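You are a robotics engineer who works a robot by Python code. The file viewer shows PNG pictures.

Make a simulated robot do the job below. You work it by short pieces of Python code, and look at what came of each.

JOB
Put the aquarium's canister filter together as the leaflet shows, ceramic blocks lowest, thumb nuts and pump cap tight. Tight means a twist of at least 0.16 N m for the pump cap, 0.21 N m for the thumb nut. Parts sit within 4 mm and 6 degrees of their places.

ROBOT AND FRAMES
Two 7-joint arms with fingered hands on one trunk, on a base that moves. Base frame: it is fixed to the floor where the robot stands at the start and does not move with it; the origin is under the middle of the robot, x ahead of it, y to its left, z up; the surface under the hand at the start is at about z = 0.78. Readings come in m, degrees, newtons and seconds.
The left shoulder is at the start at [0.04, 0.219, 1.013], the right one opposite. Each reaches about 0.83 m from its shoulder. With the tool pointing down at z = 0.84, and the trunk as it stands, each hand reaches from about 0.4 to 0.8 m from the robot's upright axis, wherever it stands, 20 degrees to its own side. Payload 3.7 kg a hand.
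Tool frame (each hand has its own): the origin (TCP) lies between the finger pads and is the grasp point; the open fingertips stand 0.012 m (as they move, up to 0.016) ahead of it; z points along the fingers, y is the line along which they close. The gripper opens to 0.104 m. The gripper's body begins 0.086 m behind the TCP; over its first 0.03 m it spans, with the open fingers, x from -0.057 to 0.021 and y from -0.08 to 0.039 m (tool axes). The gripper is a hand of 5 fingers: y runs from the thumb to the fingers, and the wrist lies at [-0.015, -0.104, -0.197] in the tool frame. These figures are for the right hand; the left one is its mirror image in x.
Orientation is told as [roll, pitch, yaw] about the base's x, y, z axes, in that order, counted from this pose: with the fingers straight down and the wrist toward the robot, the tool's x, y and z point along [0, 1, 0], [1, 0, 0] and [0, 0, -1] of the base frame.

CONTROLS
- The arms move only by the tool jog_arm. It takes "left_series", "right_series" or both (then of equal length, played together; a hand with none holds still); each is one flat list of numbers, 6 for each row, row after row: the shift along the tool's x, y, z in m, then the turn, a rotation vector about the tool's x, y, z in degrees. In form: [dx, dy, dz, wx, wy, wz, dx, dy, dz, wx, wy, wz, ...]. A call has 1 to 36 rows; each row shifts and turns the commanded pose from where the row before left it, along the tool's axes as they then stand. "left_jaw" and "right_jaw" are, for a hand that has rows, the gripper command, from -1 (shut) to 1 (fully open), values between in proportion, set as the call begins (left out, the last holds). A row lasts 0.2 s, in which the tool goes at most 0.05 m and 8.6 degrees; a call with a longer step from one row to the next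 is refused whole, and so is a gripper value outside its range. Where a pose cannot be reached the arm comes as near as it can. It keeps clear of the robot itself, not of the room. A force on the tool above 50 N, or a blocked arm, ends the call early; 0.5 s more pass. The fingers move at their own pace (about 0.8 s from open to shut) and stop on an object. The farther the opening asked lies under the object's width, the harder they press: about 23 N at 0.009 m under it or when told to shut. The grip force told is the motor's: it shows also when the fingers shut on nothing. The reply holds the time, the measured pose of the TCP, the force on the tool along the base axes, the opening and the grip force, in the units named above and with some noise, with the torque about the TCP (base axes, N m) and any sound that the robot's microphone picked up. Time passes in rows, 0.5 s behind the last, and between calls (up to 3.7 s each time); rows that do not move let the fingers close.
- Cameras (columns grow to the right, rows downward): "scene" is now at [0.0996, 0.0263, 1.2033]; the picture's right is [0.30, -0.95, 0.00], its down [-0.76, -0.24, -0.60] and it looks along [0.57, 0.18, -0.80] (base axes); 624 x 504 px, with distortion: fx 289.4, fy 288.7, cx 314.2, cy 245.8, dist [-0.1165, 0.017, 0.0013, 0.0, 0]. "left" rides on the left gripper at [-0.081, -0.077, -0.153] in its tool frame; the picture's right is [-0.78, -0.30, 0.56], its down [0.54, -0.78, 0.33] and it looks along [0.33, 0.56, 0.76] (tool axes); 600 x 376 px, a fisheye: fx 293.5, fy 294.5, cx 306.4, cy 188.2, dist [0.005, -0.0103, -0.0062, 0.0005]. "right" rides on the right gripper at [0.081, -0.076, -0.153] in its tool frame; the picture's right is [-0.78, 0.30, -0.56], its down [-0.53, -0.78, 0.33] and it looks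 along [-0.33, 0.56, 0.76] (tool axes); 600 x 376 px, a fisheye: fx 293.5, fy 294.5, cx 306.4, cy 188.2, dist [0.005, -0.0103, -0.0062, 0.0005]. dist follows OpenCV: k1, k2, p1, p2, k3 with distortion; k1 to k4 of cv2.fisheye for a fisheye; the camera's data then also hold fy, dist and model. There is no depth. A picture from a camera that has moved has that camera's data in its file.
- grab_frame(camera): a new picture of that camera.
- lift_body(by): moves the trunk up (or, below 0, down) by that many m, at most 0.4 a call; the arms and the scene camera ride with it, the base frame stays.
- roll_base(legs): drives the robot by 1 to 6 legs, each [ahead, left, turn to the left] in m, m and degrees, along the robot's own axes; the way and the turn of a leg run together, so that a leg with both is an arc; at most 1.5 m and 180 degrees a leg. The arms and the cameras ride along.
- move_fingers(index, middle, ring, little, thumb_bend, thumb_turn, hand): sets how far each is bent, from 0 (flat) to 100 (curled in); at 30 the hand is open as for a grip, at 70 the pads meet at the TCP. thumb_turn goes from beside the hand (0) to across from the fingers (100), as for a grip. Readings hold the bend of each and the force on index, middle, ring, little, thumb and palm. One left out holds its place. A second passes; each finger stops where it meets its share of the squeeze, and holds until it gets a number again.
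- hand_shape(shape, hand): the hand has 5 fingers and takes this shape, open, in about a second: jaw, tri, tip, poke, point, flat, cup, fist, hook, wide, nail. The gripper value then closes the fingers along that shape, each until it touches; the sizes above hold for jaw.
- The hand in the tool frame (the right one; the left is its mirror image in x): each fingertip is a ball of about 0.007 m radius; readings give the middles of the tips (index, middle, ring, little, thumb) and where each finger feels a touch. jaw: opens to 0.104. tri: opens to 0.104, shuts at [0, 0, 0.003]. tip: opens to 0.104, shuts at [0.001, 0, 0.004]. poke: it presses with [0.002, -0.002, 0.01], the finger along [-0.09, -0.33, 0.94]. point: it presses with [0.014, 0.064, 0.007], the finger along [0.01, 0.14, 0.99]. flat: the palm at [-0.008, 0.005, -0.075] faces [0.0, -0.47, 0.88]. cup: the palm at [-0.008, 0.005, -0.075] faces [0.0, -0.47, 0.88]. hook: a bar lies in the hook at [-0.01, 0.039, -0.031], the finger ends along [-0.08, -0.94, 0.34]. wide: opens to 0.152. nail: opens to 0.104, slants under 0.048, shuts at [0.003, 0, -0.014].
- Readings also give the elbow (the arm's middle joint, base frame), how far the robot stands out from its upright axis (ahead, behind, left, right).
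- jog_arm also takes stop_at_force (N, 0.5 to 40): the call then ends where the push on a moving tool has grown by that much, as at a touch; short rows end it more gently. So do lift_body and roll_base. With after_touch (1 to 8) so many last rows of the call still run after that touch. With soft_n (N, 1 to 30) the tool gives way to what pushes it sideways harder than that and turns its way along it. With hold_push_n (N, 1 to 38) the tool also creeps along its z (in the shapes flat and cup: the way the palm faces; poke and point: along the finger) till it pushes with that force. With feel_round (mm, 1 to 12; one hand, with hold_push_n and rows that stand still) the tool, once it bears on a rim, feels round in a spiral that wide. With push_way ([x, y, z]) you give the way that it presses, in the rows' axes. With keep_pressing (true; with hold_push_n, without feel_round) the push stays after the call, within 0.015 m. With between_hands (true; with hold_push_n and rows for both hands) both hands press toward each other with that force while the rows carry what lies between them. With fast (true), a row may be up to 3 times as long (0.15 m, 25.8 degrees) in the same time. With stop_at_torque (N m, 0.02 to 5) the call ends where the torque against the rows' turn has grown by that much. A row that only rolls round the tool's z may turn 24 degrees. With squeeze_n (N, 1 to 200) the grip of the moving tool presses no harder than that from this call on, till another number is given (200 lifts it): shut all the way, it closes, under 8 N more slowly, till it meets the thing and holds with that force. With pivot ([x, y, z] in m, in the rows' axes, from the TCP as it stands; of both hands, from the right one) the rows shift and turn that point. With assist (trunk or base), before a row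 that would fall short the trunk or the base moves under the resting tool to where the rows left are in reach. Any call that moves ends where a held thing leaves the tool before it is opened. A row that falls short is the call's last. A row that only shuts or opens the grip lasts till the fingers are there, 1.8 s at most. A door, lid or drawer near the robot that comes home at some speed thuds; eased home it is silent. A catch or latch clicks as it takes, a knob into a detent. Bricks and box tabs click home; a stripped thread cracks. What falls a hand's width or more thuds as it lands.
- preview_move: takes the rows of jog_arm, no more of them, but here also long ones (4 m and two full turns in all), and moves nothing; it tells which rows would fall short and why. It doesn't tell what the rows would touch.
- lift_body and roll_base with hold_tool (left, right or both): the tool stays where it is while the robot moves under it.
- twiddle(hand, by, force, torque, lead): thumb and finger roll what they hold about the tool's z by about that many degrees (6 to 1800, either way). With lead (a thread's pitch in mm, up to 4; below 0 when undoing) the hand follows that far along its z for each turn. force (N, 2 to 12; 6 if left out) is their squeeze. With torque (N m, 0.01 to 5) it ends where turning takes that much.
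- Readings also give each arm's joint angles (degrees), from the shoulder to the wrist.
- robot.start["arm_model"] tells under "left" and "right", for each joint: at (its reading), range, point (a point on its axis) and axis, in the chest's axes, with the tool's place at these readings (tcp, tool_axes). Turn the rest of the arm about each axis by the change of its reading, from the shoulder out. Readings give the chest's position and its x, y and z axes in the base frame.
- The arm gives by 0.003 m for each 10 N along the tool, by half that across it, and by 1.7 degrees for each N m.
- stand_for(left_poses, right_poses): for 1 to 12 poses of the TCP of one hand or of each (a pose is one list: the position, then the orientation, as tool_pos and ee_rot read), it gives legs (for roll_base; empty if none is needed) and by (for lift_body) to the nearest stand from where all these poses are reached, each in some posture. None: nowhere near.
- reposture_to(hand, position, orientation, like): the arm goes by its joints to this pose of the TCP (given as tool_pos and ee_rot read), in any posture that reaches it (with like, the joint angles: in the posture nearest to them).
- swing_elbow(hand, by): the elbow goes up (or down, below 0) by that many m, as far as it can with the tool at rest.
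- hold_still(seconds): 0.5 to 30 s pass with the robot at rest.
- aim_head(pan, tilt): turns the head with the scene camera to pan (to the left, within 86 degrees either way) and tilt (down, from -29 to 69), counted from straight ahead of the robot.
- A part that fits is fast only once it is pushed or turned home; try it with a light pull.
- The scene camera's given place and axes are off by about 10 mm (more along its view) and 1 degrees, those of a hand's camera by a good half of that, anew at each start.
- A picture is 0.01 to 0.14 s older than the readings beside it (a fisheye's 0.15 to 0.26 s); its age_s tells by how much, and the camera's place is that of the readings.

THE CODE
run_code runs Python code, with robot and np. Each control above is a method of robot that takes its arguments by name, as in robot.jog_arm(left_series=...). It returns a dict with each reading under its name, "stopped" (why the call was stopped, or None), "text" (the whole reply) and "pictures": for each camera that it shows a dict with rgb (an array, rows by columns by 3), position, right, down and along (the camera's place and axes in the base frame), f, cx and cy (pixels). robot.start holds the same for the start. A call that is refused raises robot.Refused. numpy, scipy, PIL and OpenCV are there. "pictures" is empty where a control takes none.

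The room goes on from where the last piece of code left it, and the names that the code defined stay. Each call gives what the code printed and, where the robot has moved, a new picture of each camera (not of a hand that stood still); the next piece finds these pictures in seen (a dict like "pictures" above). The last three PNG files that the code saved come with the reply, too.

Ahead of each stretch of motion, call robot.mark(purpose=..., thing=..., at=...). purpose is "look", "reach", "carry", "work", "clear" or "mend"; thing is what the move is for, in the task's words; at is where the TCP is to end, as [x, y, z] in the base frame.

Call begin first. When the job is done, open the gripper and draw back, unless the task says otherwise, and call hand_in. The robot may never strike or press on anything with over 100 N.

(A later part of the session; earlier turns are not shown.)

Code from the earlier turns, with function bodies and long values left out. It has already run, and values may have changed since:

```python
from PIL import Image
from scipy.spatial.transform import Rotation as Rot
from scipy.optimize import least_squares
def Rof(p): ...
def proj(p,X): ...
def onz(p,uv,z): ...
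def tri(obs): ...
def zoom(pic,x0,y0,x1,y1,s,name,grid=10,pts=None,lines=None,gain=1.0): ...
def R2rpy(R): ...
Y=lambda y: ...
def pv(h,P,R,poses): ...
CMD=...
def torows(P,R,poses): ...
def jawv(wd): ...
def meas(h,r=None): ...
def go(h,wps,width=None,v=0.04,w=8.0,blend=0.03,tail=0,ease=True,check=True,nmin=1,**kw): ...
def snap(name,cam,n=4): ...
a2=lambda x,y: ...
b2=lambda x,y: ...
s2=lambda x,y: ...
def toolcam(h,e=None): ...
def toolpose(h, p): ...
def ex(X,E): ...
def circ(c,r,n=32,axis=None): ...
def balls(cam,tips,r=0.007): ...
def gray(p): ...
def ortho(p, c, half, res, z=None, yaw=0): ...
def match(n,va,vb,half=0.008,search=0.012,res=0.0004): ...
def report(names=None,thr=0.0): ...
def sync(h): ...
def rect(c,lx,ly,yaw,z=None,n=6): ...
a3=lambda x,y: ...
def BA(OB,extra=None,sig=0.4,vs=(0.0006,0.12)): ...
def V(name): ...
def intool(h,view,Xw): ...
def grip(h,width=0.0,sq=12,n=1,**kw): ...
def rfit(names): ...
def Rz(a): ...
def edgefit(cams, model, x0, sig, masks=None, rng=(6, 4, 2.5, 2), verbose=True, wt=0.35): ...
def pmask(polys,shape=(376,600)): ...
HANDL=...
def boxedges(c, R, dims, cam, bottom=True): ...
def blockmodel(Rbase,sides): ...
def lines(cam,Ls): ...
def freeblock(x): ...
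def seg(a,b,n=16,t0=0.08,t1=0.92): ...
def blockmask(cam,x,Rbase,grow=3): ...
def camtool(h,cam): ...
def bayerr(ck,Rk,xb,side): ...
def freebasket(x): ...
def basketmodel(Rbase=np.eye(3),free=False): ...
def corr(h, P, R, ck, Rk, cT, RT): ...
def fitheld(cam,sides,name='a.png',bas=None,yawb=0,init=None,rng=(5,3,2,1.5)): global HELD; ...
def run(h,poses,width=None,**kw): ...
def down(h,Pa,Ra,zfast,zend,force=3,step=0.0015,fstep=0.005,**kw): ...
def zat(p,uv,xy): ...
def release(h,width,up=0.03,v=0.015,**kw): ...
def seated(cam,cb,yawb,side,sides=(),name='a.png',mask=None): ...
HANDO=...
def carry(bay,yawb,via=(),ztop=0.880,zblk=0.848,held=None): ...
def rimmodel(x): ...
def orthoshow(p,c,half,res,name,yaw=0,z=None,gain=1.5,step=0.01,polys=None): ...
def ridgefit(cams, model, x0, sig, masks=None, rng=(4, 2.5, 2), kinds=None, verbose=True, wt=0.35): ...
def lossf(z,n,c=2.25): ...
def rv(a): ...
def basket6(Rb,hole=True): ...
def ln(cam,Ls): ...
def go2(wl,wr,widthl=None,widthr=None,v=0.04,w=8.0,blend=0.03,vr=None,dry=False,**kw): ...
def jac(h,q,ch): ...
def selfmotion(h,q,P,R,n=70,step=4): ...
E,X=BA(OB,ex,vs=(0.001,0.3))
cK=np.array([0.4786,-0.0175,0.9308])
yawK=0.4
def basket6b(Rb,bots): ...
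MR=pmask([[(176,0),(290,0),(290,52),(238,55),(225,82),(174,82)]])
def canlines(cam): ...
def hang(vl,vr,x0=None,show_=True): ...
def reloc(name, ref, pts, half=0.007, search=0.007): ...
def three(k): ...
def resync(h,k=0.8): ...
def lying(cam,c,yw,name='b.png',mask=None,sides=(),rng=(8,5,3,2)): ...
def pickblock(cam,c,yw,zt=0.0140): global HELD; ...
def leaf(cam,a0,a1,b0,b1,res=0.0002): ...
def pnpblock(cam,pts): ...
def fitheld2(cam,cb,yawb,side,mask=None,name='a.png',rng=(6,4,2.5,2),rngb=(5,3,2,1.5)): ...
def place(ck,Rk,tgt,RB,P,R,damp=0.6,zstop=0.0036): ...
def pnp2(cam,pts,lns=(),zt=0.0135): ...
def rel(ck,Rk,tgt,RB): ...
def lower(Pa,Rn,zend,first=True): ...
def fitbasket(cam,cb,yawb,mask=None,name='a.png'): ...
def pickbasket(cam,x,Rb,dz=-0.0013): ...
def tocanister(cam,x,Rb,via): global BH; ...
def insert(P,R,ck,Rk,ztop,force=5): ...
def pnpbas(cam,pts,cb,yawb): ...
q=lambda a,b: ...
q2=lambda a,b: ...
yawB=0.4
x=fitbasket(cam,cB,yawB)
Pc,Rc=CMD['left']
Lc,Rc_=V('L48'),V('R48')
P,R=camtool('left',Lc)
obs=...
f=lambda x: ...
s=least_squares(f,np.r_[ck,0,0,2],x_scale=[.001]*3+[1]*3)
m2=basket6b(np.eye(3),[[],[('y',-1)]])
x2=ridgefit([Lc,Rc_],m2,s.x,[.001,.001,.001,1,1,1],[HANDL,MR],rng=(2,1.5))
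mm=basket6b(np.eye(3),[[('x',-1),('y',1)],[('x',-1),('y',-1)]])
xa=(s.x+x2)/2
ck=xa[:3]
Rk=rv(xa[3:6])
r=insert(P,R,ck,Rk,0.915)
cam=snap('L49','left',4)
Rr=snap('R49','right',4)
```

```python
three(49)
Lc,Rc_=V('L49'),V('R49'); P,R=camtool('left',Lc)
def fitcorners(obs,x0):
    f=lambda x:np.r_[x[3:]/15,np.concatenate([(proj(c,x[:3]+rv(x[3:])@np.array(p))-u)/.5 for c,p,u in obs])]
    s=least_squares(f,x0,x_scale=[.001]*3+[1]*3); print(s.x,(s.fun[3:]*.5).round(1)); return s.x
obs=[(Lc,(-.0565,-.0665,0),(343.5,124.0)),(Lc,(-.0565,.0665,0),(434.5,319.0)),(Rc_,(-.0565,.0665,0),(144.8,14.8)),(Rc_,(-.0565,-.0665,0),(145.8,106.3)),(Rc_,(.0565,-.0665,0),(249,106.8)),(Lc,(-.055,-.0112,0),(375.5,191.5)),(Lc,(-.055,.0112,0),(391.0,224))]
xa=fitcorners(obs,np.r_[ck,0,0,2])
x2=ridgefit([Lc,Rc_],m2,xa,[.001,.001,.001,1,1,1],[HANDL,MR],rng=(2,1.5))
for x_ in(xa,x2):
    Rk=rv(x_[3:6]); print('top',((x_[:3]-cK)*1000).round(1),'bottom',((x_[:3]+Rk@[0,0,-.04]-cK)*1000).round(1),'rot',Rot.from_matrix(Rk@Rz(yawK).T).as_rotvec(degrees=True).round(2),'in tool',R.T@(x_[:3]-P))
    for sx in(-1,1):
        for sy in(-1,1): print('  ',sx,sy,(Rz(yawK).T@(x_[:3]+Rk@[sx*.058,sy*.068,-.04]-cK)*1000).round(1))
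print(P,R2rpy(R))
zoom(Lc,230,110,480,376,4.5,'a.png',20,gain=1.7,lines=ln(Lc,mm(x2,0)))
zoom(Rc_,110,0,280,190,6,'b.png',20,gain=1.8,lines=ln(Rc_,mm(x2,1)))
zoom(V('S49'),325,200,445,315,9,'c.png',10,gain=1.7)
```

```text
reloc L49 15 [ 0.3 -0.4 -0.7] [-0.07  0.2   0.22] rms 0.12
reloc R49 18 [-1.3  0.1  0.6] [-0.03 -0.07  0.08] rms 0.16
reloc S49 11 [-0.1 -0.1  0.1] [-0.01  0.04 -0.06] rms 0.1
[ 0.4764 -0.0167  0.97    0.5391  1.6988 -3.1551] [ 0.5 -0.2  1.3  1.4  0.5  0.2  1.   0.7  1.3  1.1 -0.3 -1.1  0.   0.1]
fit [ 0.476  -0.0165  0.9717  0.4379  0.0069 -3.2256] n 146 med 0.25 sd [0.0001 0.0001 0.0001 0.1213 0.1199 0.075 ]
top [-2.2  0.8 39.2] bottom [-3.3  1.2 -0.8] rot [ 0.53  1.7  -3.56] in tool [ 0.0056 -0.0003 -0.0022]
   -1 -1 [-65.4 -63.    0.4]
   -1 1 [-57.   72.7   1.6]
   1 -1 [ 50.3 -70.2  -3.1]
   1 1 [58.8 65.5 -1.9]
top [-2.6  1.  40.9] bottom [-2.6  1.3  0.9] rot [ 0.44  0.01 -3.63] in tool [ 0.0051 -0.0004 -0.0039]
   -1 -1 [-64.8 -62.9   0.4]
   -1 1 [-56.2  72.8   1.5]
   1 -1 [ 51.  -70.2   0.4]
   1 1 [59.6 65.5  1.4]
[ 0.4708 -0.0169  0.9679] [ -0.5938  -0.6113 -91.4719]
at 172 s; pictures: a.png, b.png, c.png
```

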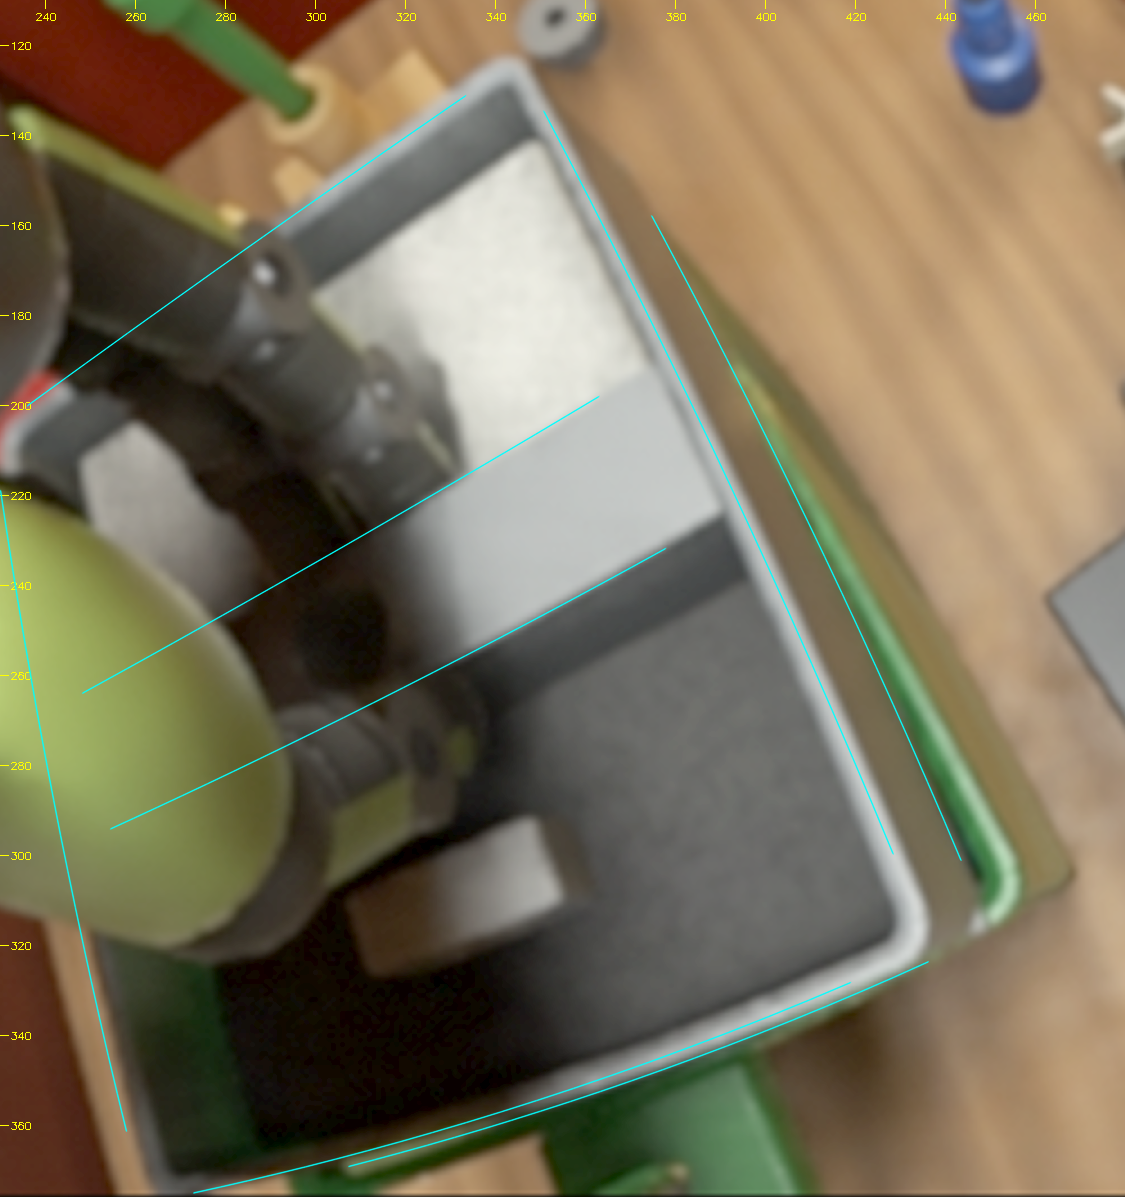

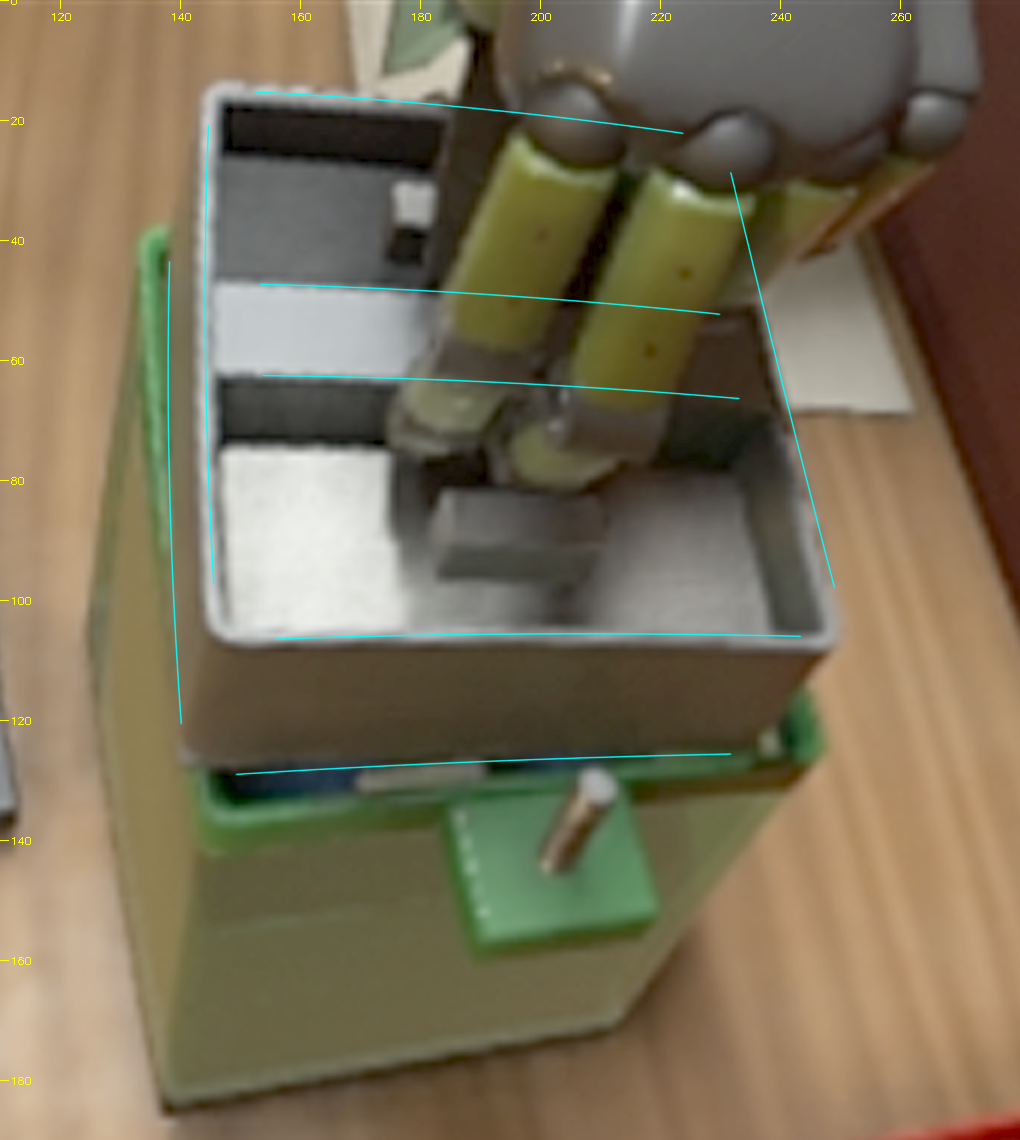

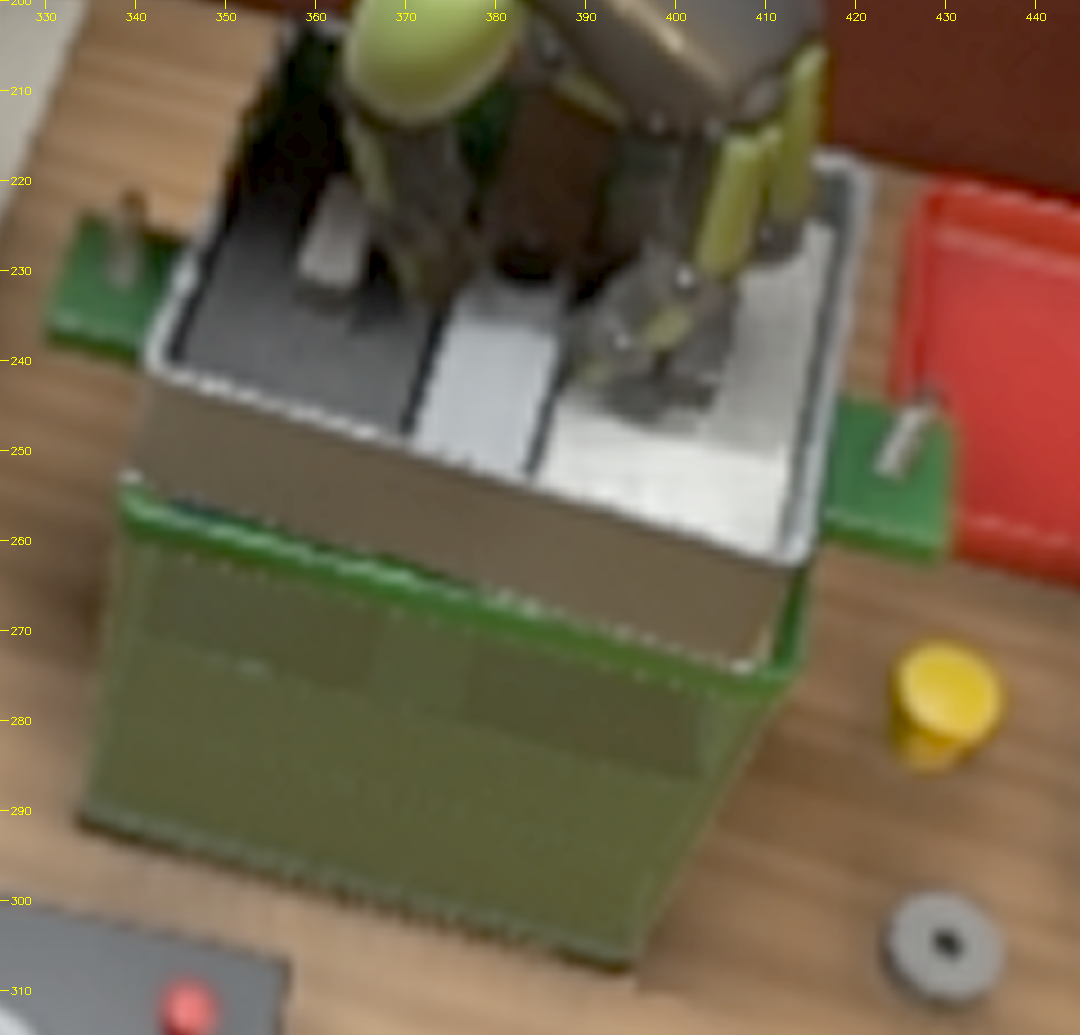

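```python
robot.mark(purpose='mend',thing='top basket',at=[0.4735,-0.018,0.915])
Pc,Rc=CMD['left']; print(Pc,R2rpy(Rc))
Pa=np.array([Pc[0]+0.0022,Pc[1]-0.0012,0.9722]); Rn=Rz(3.0)@Rc
r=run('left',[(np.r_[Pc[:2],0.9722],Rc),((np.r_[Pc[:2],0.9722]+Pa)/2,Rz(1.5)@Rc),(Pa,Rn),(Pa,Rn)])
three(50); Lc,Rc_=V('L50'),V('R50'); P,R=camtool('left',Lc)
def refit(Lc,Rc_,x0,rng=(5,3,2,1.5),sg=[.002,.002,.002,1.5,1.5,2]):
    x2=ridgefit([Lc,Rc_],m2,x0,sg,[HANDL,MR],rng=rng); Rk=rv(x2[3:6]); P,R=camtool('left',Lc)
    print('top',((x2[:3]-cK)*1000).round(1),'bottom',((x2[:3]+Rk@[0,0,-.04]-cK)*1000).round(1),'rot',Rot.from_matrix(Rk@Rz(yawK).T).as_rotvec(degrees=True).round(2),'in tool',R.T@(x2[:3]-P),R2rpy(R))
    for sx in(-1,1):
        for sy in(-1,1): print('  ',sx,sy,(Rz(yawK).T@(x2[:3]+Rk@[sx*.058,sy*.068,-.04]-cK)*1000).round(1))
    zoom(Lc,230,110,480,376,4.5,'a.png',20,gain=1.7,lines=ln(Lc,mm(x2,0))); zoom(Rc_,110,0,280,190,6,'b.png',20,gain=1.8,lines=ln(Rc_,mm(x2,1))); return x2
x2=refit(Lc,Rc_,np.r_[P+R@[0.0051,-0.0004,-0.0039],0.4,0,0])
```

```text
[ 0.4727 -0.0172  0.9718] [ -0.2059  -0.7088 -91.2243]
t=172.9 | stopped=None | tool_pos=[0.4736, -0.018, 0.9678] | ee_rot=[-0.3, -0.5, -88.2] | force=[-0.1, -0.1, -1.1] | wrist_torque=[-0.01, 0.04, 0.02] | gripper_width=0.0153 | grasp_force=22.8 | finger forces=[11.2, 9.5, 0.1, 0.0, 20.6, 0.0] | joint angles=[84.8, 26.2, -87.7, 89.2, -76.4, 56.6, 149.2] | elbow=[0.3296, 0.3428, 1.168]
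   NEW {'left_touch': [[-0.0079, 0.0105, 0.004], [0.0083, 0.0108, 0.003], None, None, [-0.0006, -0.0111, 0.0025]], "left joints allow a turn about the tool's z of": [320.0, -10.0]}
   meas-end mm [-1.3  0.4 -4.4] deg [0.21 0.1  0.02] rows 4
reloc L50 11 [ 0.5  0.9 -0.8] [0.32 0.57 1.  ] rms 0.15
reloc R50 17 [-1.2 -0.1  0.5] [-0.04 -0.15  0.08] rms 0.08
reloc S50 11 [-0.1 -0.1  0.1] [-0.01  0.04 -0.04] rms 0.1
fit [ 0.4777 -0.0179  0.9717  0.5775 -0.808   0.7637] n 146 med 0.4 sd [0.0001 0.0001 0.0001 0.149  0.1446 0.0806]
top [-0.9 -0.4 40.9] bottom [-0.3  0.   0.9] rot [ 0.58 -0.81  0.36] in tool [ 0.0056 -0.0009 -0.0041] [ -0.2846  -0.2669 -89.2827]
   -1 -1 [-57.9 -68.3  -0.6]
   -1 1 [-58.8  67.7   0.8]
   1 -1 [ 58.1 -67.6   1.1]
   1 1 [57.2 68.4  2.4]
at 173 s; pictures: scene, left, a.png, b.png
```

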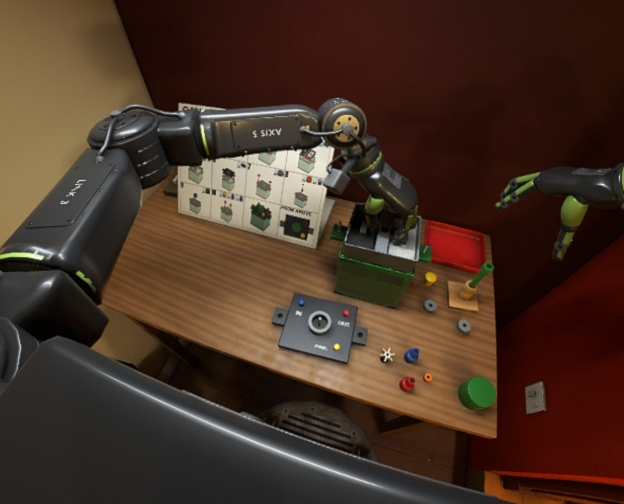

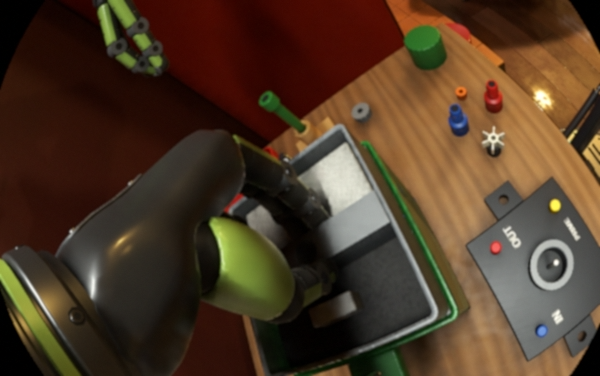

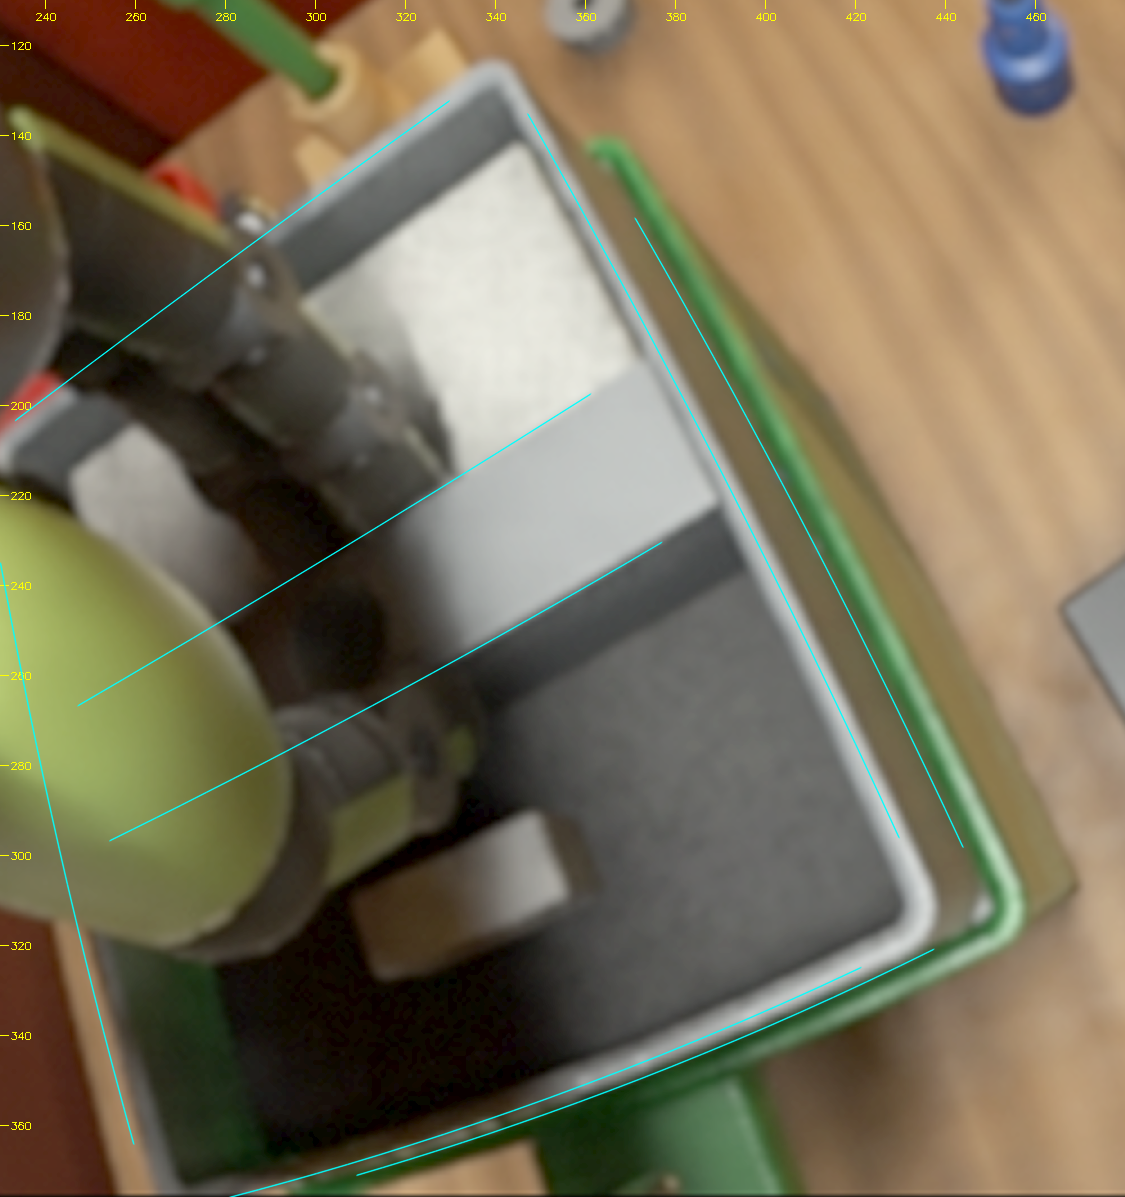

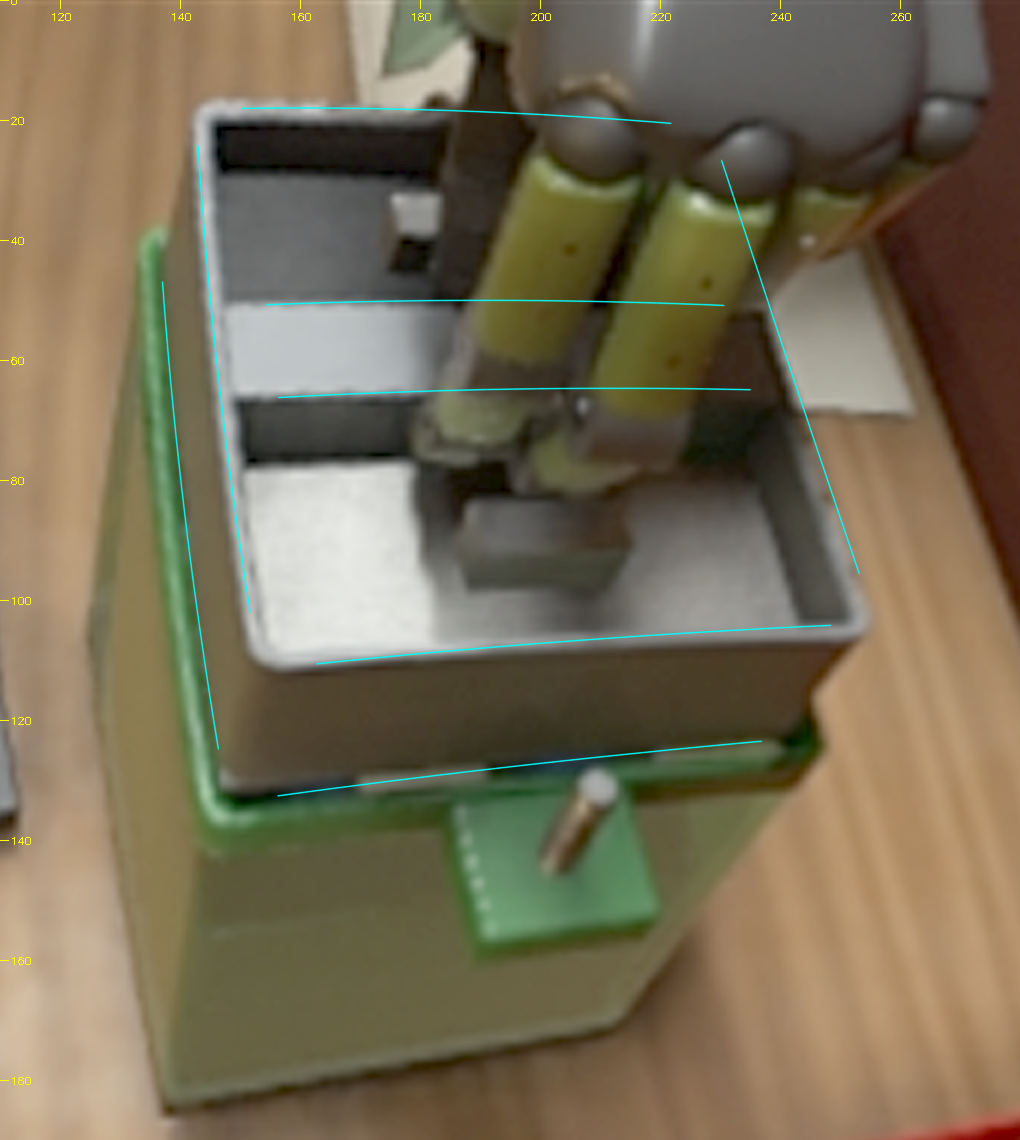

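```python
robot.mark(purpose='carry',thing='top basket',at=[0.474,-0.018,0.912])
Pc,Rc=CMD['left']; Pa=Pc+[0.0004,0,0]; D=x2[2]-0.915
ds=list(np.r_[.0015,.003,.005,.008])+list(np.linspace(.012,D-.005,int(np.ceil((D-.017)/.005))+1))+list(D-.005+np.arange(1,10)*.0015)
r=run('left',[(Pa+[0,0,-d],Rc) for d in ds],stop_at_force=5)
if r['stopped']: CMD['left']=(np.r_[Pa[:2],r['left_tool_pos'][2]+0.003],Rc)
three(51); Lc,Rc_=V('L51'),V('R51'); P,R=camtool('left',Lc)
x2=refit(Lc,Rc_,np.r_[P+R@[0.0056,-0.0009,-0.0041],0.2,0,0.4],rng=(3,2,1.5))
```

```text
t=177.2 | stopped=stopped in row 19 (left hand): the force on the tool changed by as much as was asked; the commanded pose now lies on the row's line, as far along as the tool got | tool_pos=[0.4752, -0.0177, 0.9125] | ee_rot=[-0.3, -0.6, -88.2] | force=[-1.3, 0.7, 0.9] | wrist_torque=[-0.01, 0.0, -0.02] | gripper_width=0.0154 | grasp_force=22.8 | finger forces=[10.8, 10.6, 0.0, 0.1, 21.8, 0.0] | joint angles=[79.2, 25.6, -89.9, 87.2, -79.4, 52.1, 146.1] | elbow=[0.3303, 0.339, 1.1415]
   NEW {'left_touch': [[-0.0081, 0.0113, 0.0037], [0.0074, 0.0114, 0.0023], None, None, [-0.0008, -0.0112, 0.0033]], "left joints allow a turn about the tool's z of": [330.0, -10.0], 'stopped in row 19 (left hand)': "the force on the tool changed by as much as was asked; the commanded pose now lies on the row's line, as far along as the tool got"}
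   meas-end mm [-0.1  0.7  5.5] deg [0.11 0.1  0.02] rows 22
reloc L51 13 [ 0.3  0.5 -0.1] [-0.02  0.24  0.25] rms 0.14
reloc R51 18 [-1.4  0.   0.5] [-0.04 -0.12  0.07] rms 0.17
reloc S51 11 [-0.1 -0.2 -0. ] [-0.    0.05 -0.02] rms 0.12
fit [ 0.4815 -0.0168  0.9146  0.0928 -1.3641  2.4238] n 131 med 0.47 sd [0.0001 0.0001 0.0001 0.1623 0.1738 0.1008]
top [  2.9   0.7 -16.2] bottom [  3.9   0.8 -56.2] rot [ 0.1  -1.36  2.02] in tool [ 0.0085 -0.0011 -0.003 ] [ -0.2859  -0.3951 -88.435 ]
   -1 -1 [-51.7 -69.3 -57.6]
   -1 1 [-56.5  66.6 -57.5]
   1 -1 [ 64.2 -65.2 -54.9]
   1 1 [ 59.4  70.7 -54.7]
at 177 s; pictures: scene, left, a.png, b.png
```

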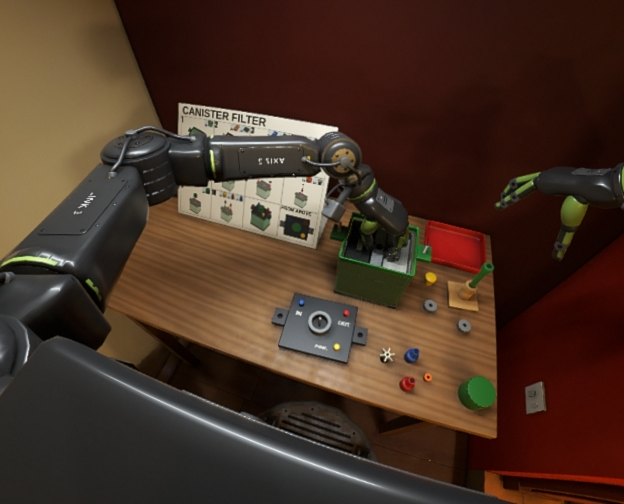

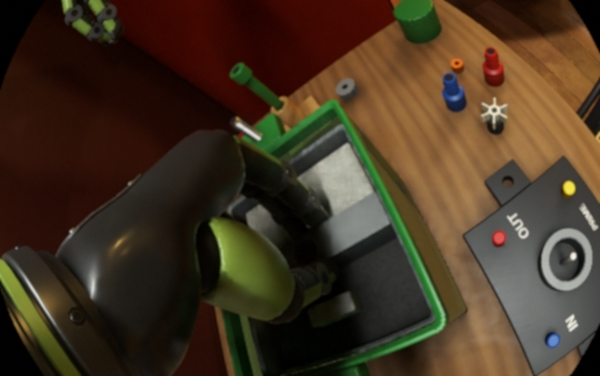

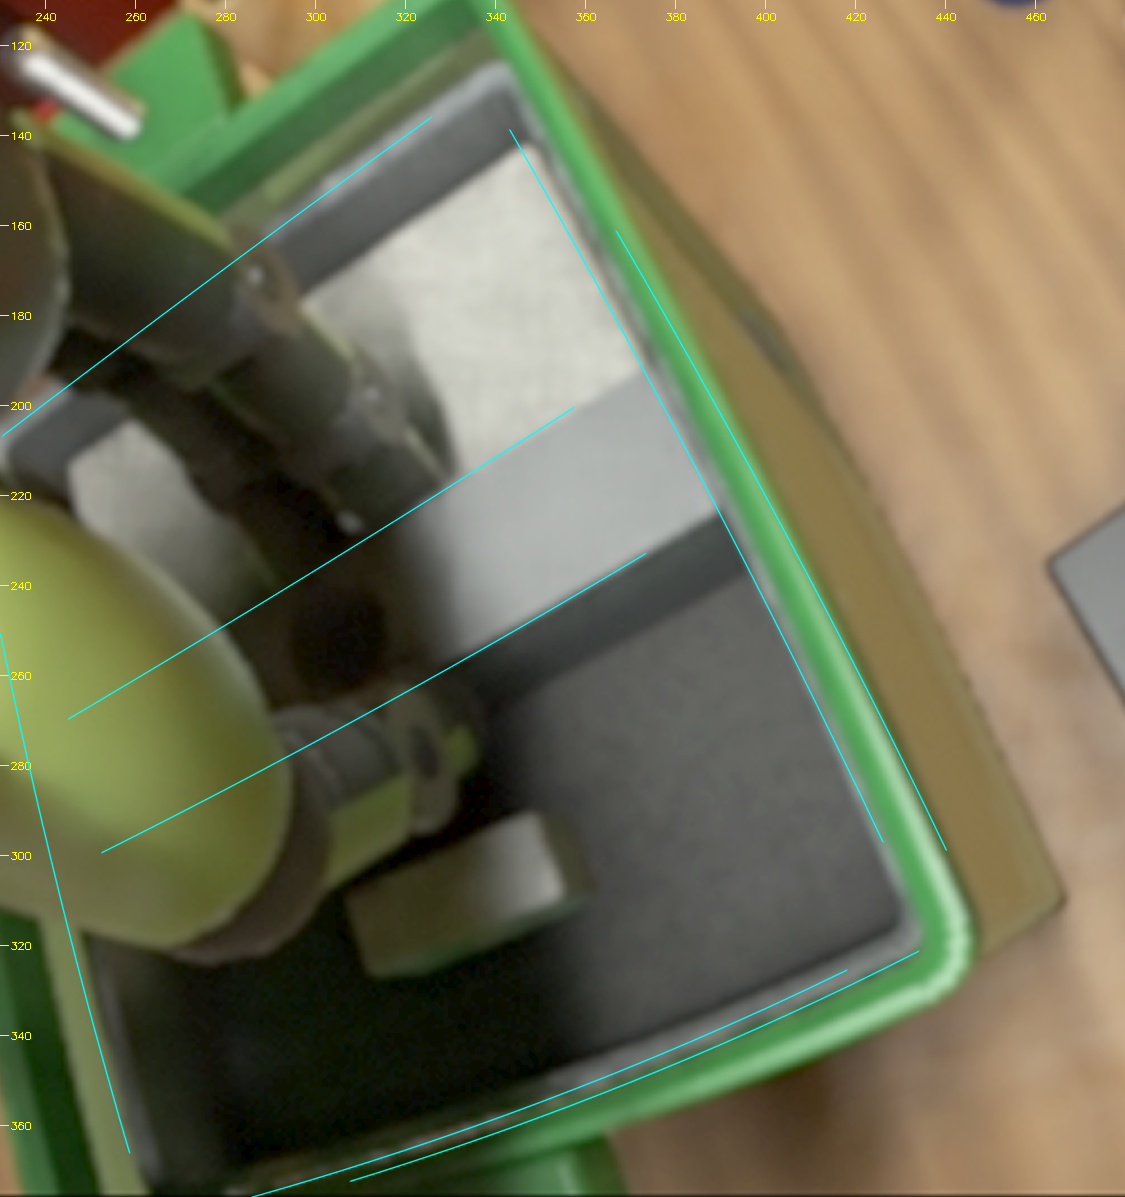

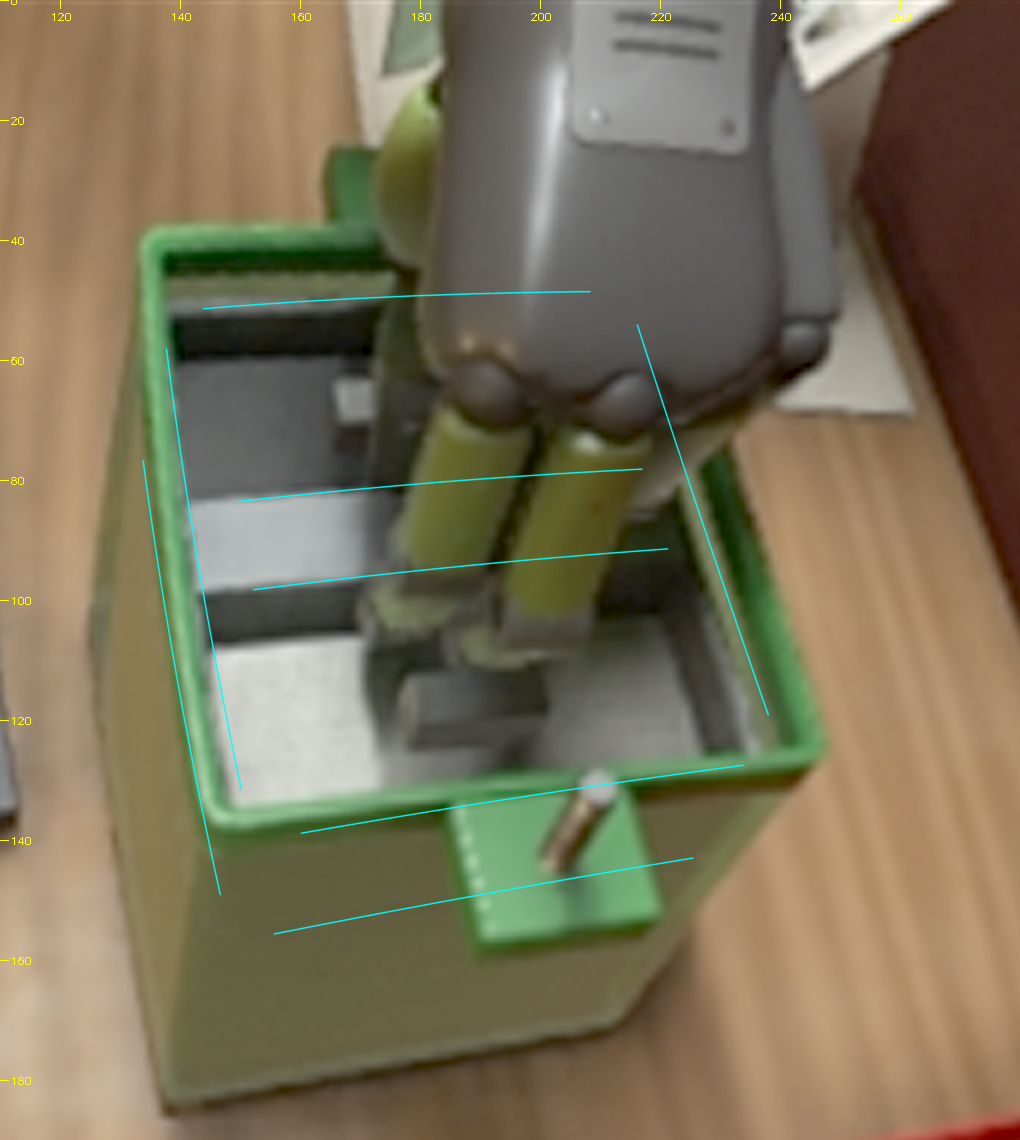

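```python
Lc,Rc_,S=V('L51'),V('R51'),V('S51')
t=X['tube']; print(t, proj(Lc,t),proj(Rc_,t),proj(S,t))
def cyl(cam,c,r,z0,z1): return [proj(cam,circ([c[0],c[1],z],r)) for z in(z0,z1)]
a=zoom(V('L49'),245,85,335,165,9,None,10,gain=1.3,lines=cyl(V('L49'),t,0.010,0.918,0.903))
b=zoom(Rc_,180,235,270,315,9,None,10,gain=1.3,lines=cyl(Rc_,t,0.010,0.918,0.903))
Image.fromarray(np.hstack([a,b])).save('a.png')
zoom(S,435,250,510,320,12,'b.png',10,gain=1.3,lines=cyl(S,t,0.010,0.918,0.903))
```

```text
[ 0.4969 -0.2427  0.9183] [235.2251  69.6787] [250.1244 263.4798] [488.6352 265.8365]
at 177 s; pictures: a.png, b.png
```

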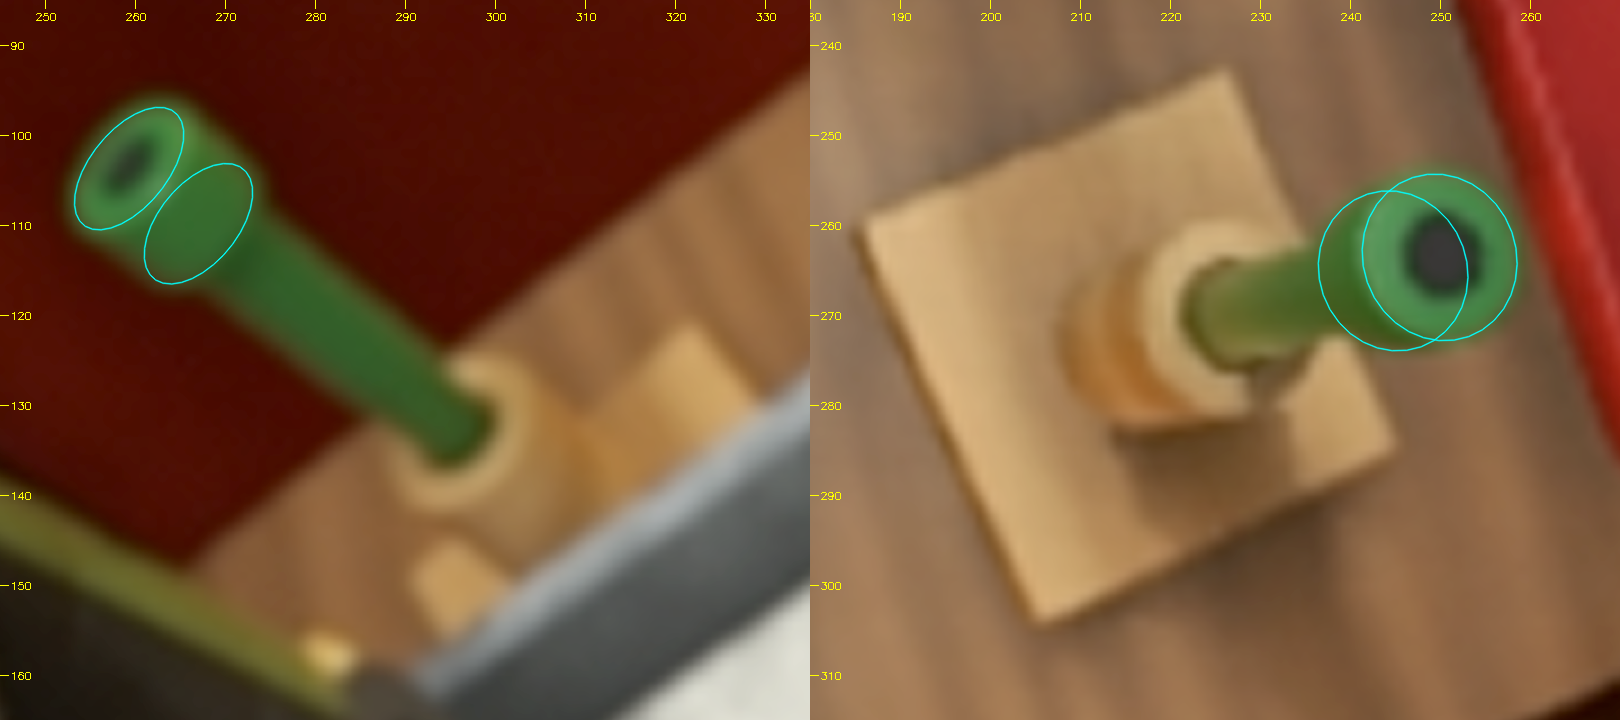

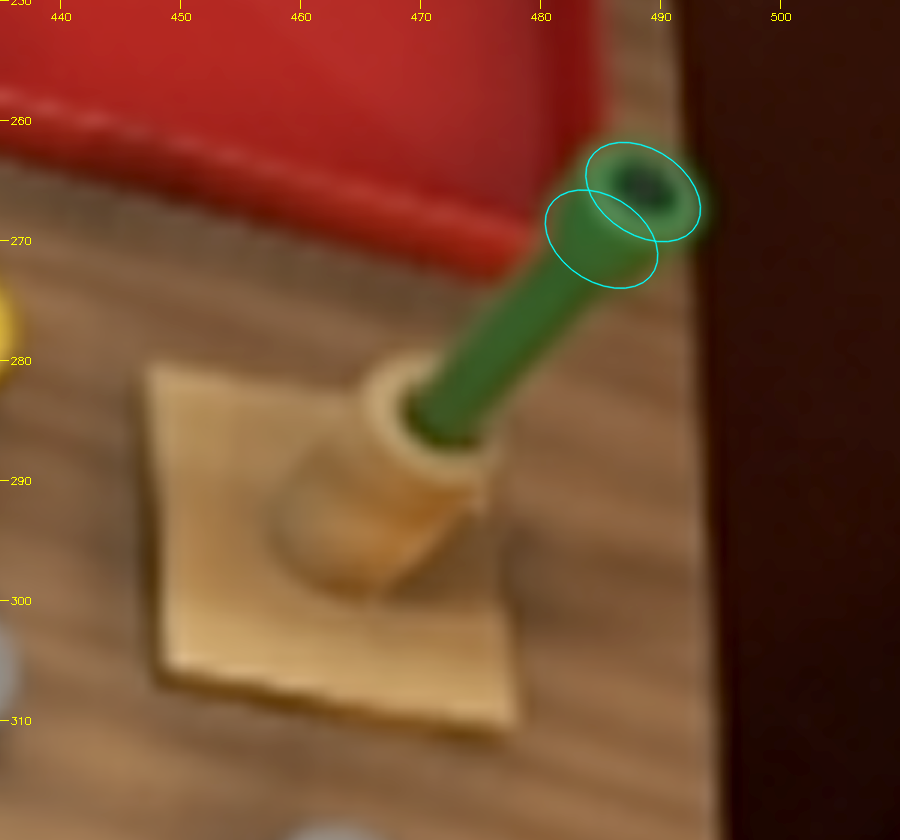

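```python
sk,e=tri([(V('L49'),(296.3,133.0)),(Rc_,(227,270.3)),(S,(470.7,284.6))]); print(sk,e)
print('shank dia', np.linalg.norm(zat(Rc_,(233,263.2),sk)-zat(Rc_,(234.5,273.3),sk)), np.linalg.norm(V('L49')['position']-[.497,-.243,.87])/293*np.hypot(283-276.2,116.3-124.5))
print('base top',[onz(Rc_,u,0.786).round(4) for u in[(186,259.3),(226.3,242.5),(245,284.5),(205.3,304.3)]])
print(CMD['right'][0],R2rpy(CMD['right'][1]),CMD['left'][0],R2rpy(CMD['left'][1]))
# where would the left camera see the hole from, hovering over the lid?
tc=toolcam('left')
def viewfrom(h,P,R):
    tc=toolcam(h); q=dict(tc); q['position']=P+R@tc['position']; q['right'],q['down'],q['along']=(R@Rof(tc)).T; return q
for P_,y in[((0.33,0.10,0.95),-90),((0.324,0.061,0.90),-90),((0.36,0.12,0.98),-90),((0.40,0.15,0.98),-90),((0.33,0.09,0.96),-60),((0.33,0.09,0.96),-120)]:
    q=viewfrom('left',np.array(P_),Y(y)); u=proj(q,[0.4786,-0.0175,0.915]); d=np.array([0.4786,-0.0175,0.915])-q['position']
    print(P_,y,u.round(),HANDO[int(np.clip(u[1],0,375)),int(np.clip(u[0],0,599))],np.linalg.norm(d).round(3),'elev',np.degrees(np.arcsin(-d[2]/np.linalg.norm(d))).round(),'az',np.degrees(np.arctan2(d[1],d[0])).round())
```

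```text
[ 0.4969 -0.2421  0.839 ] [array([-0.2,  0.5]), array([-0.3, -0.7]), array([0.6, 0.3])]
shank dia 0.013334486108986408 0.014500606065868652
base top [array([ 0.4604, -0.2111,  0.786 ]), array([ 0.5287, -0.2037,  0.786 ]), array([ 0.5352, -0.2731,  0.786 ]), array([ 0.4659, -0.2805,  0.786 ])]
[ 0.48 -0.24  1.06] [ 0.  0. 45.] [ 0.4753 -0.0184  0.9155] [ -0.2059  -0.7088 -88.2243]
(0.33, 0.1, 0.95) -90 [196. 219.] True 0.344 elev 32.0 az -40.0
(0.324, 0.061, 0.9) -90 [157. 242.] True 0.304 elev 26.0 az -32.0
(0.36, 0.12, 0.98) -90 [229. 200.] True 0.354 elev 37.0 az -47.0
(0.4, 0.15, 0.98) -90 [248. 162.] True 0.353 elev 37.0 az -57.0
(0.33, 0.09, 0.96) -60 [238. 154.] True 0.34 elev 35.0 az -27.0
(0.33, 0.09, 0.96) -120 [198. 313.] True 0.334 elev 36.0 az -49.0
at 177 s; pictures: none, as the robot has not moved
```

```python
Pl,Rl=CMD['left']
print(pv('left',Pl,Rl,[(Pl+[0,0,0.07],Rl),(np.array([0.36,0.045,0.98]),Y(-110)),(np.array([0.324,0.061,0.87]),Y(-120)),(np.array([0.324,0.061,0.81]),Y(-120)),(np.array([0.33,0.055,1.0]),Y(-120)),(np.array([0.4786,-0.0175,1.0]),Y(-123)),(np.array([0.4786,-0.0175,0.95]),Y(-123))]))
Pr,Rr_=CMD['right']
print(pv('right',Pr,Rr_,[(np.array([0.497,-0.2427,0.945]),Y(45)),(np.array([0.497,-0.2427,0.917]),Y(45)),(np.array([0.497,-0.2427,1.08]),Y(45)),(np.array([0.4786,-0.0175,1.08]),Y(45)),(np.array([0.4786,-0.0175,0.93]),Y(45))]))
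Image.fromarray(np.hstack([V('L51')['rgb'],V('R51')['rgb']])).save('a.png')
zoom(V('L51'),450,140,600,376,4.5,'b.png',10,gain=1.6)
```

```text
every row is in reach
every row is in reach
at 177 s; pictures: scene, a.png, b.png
```

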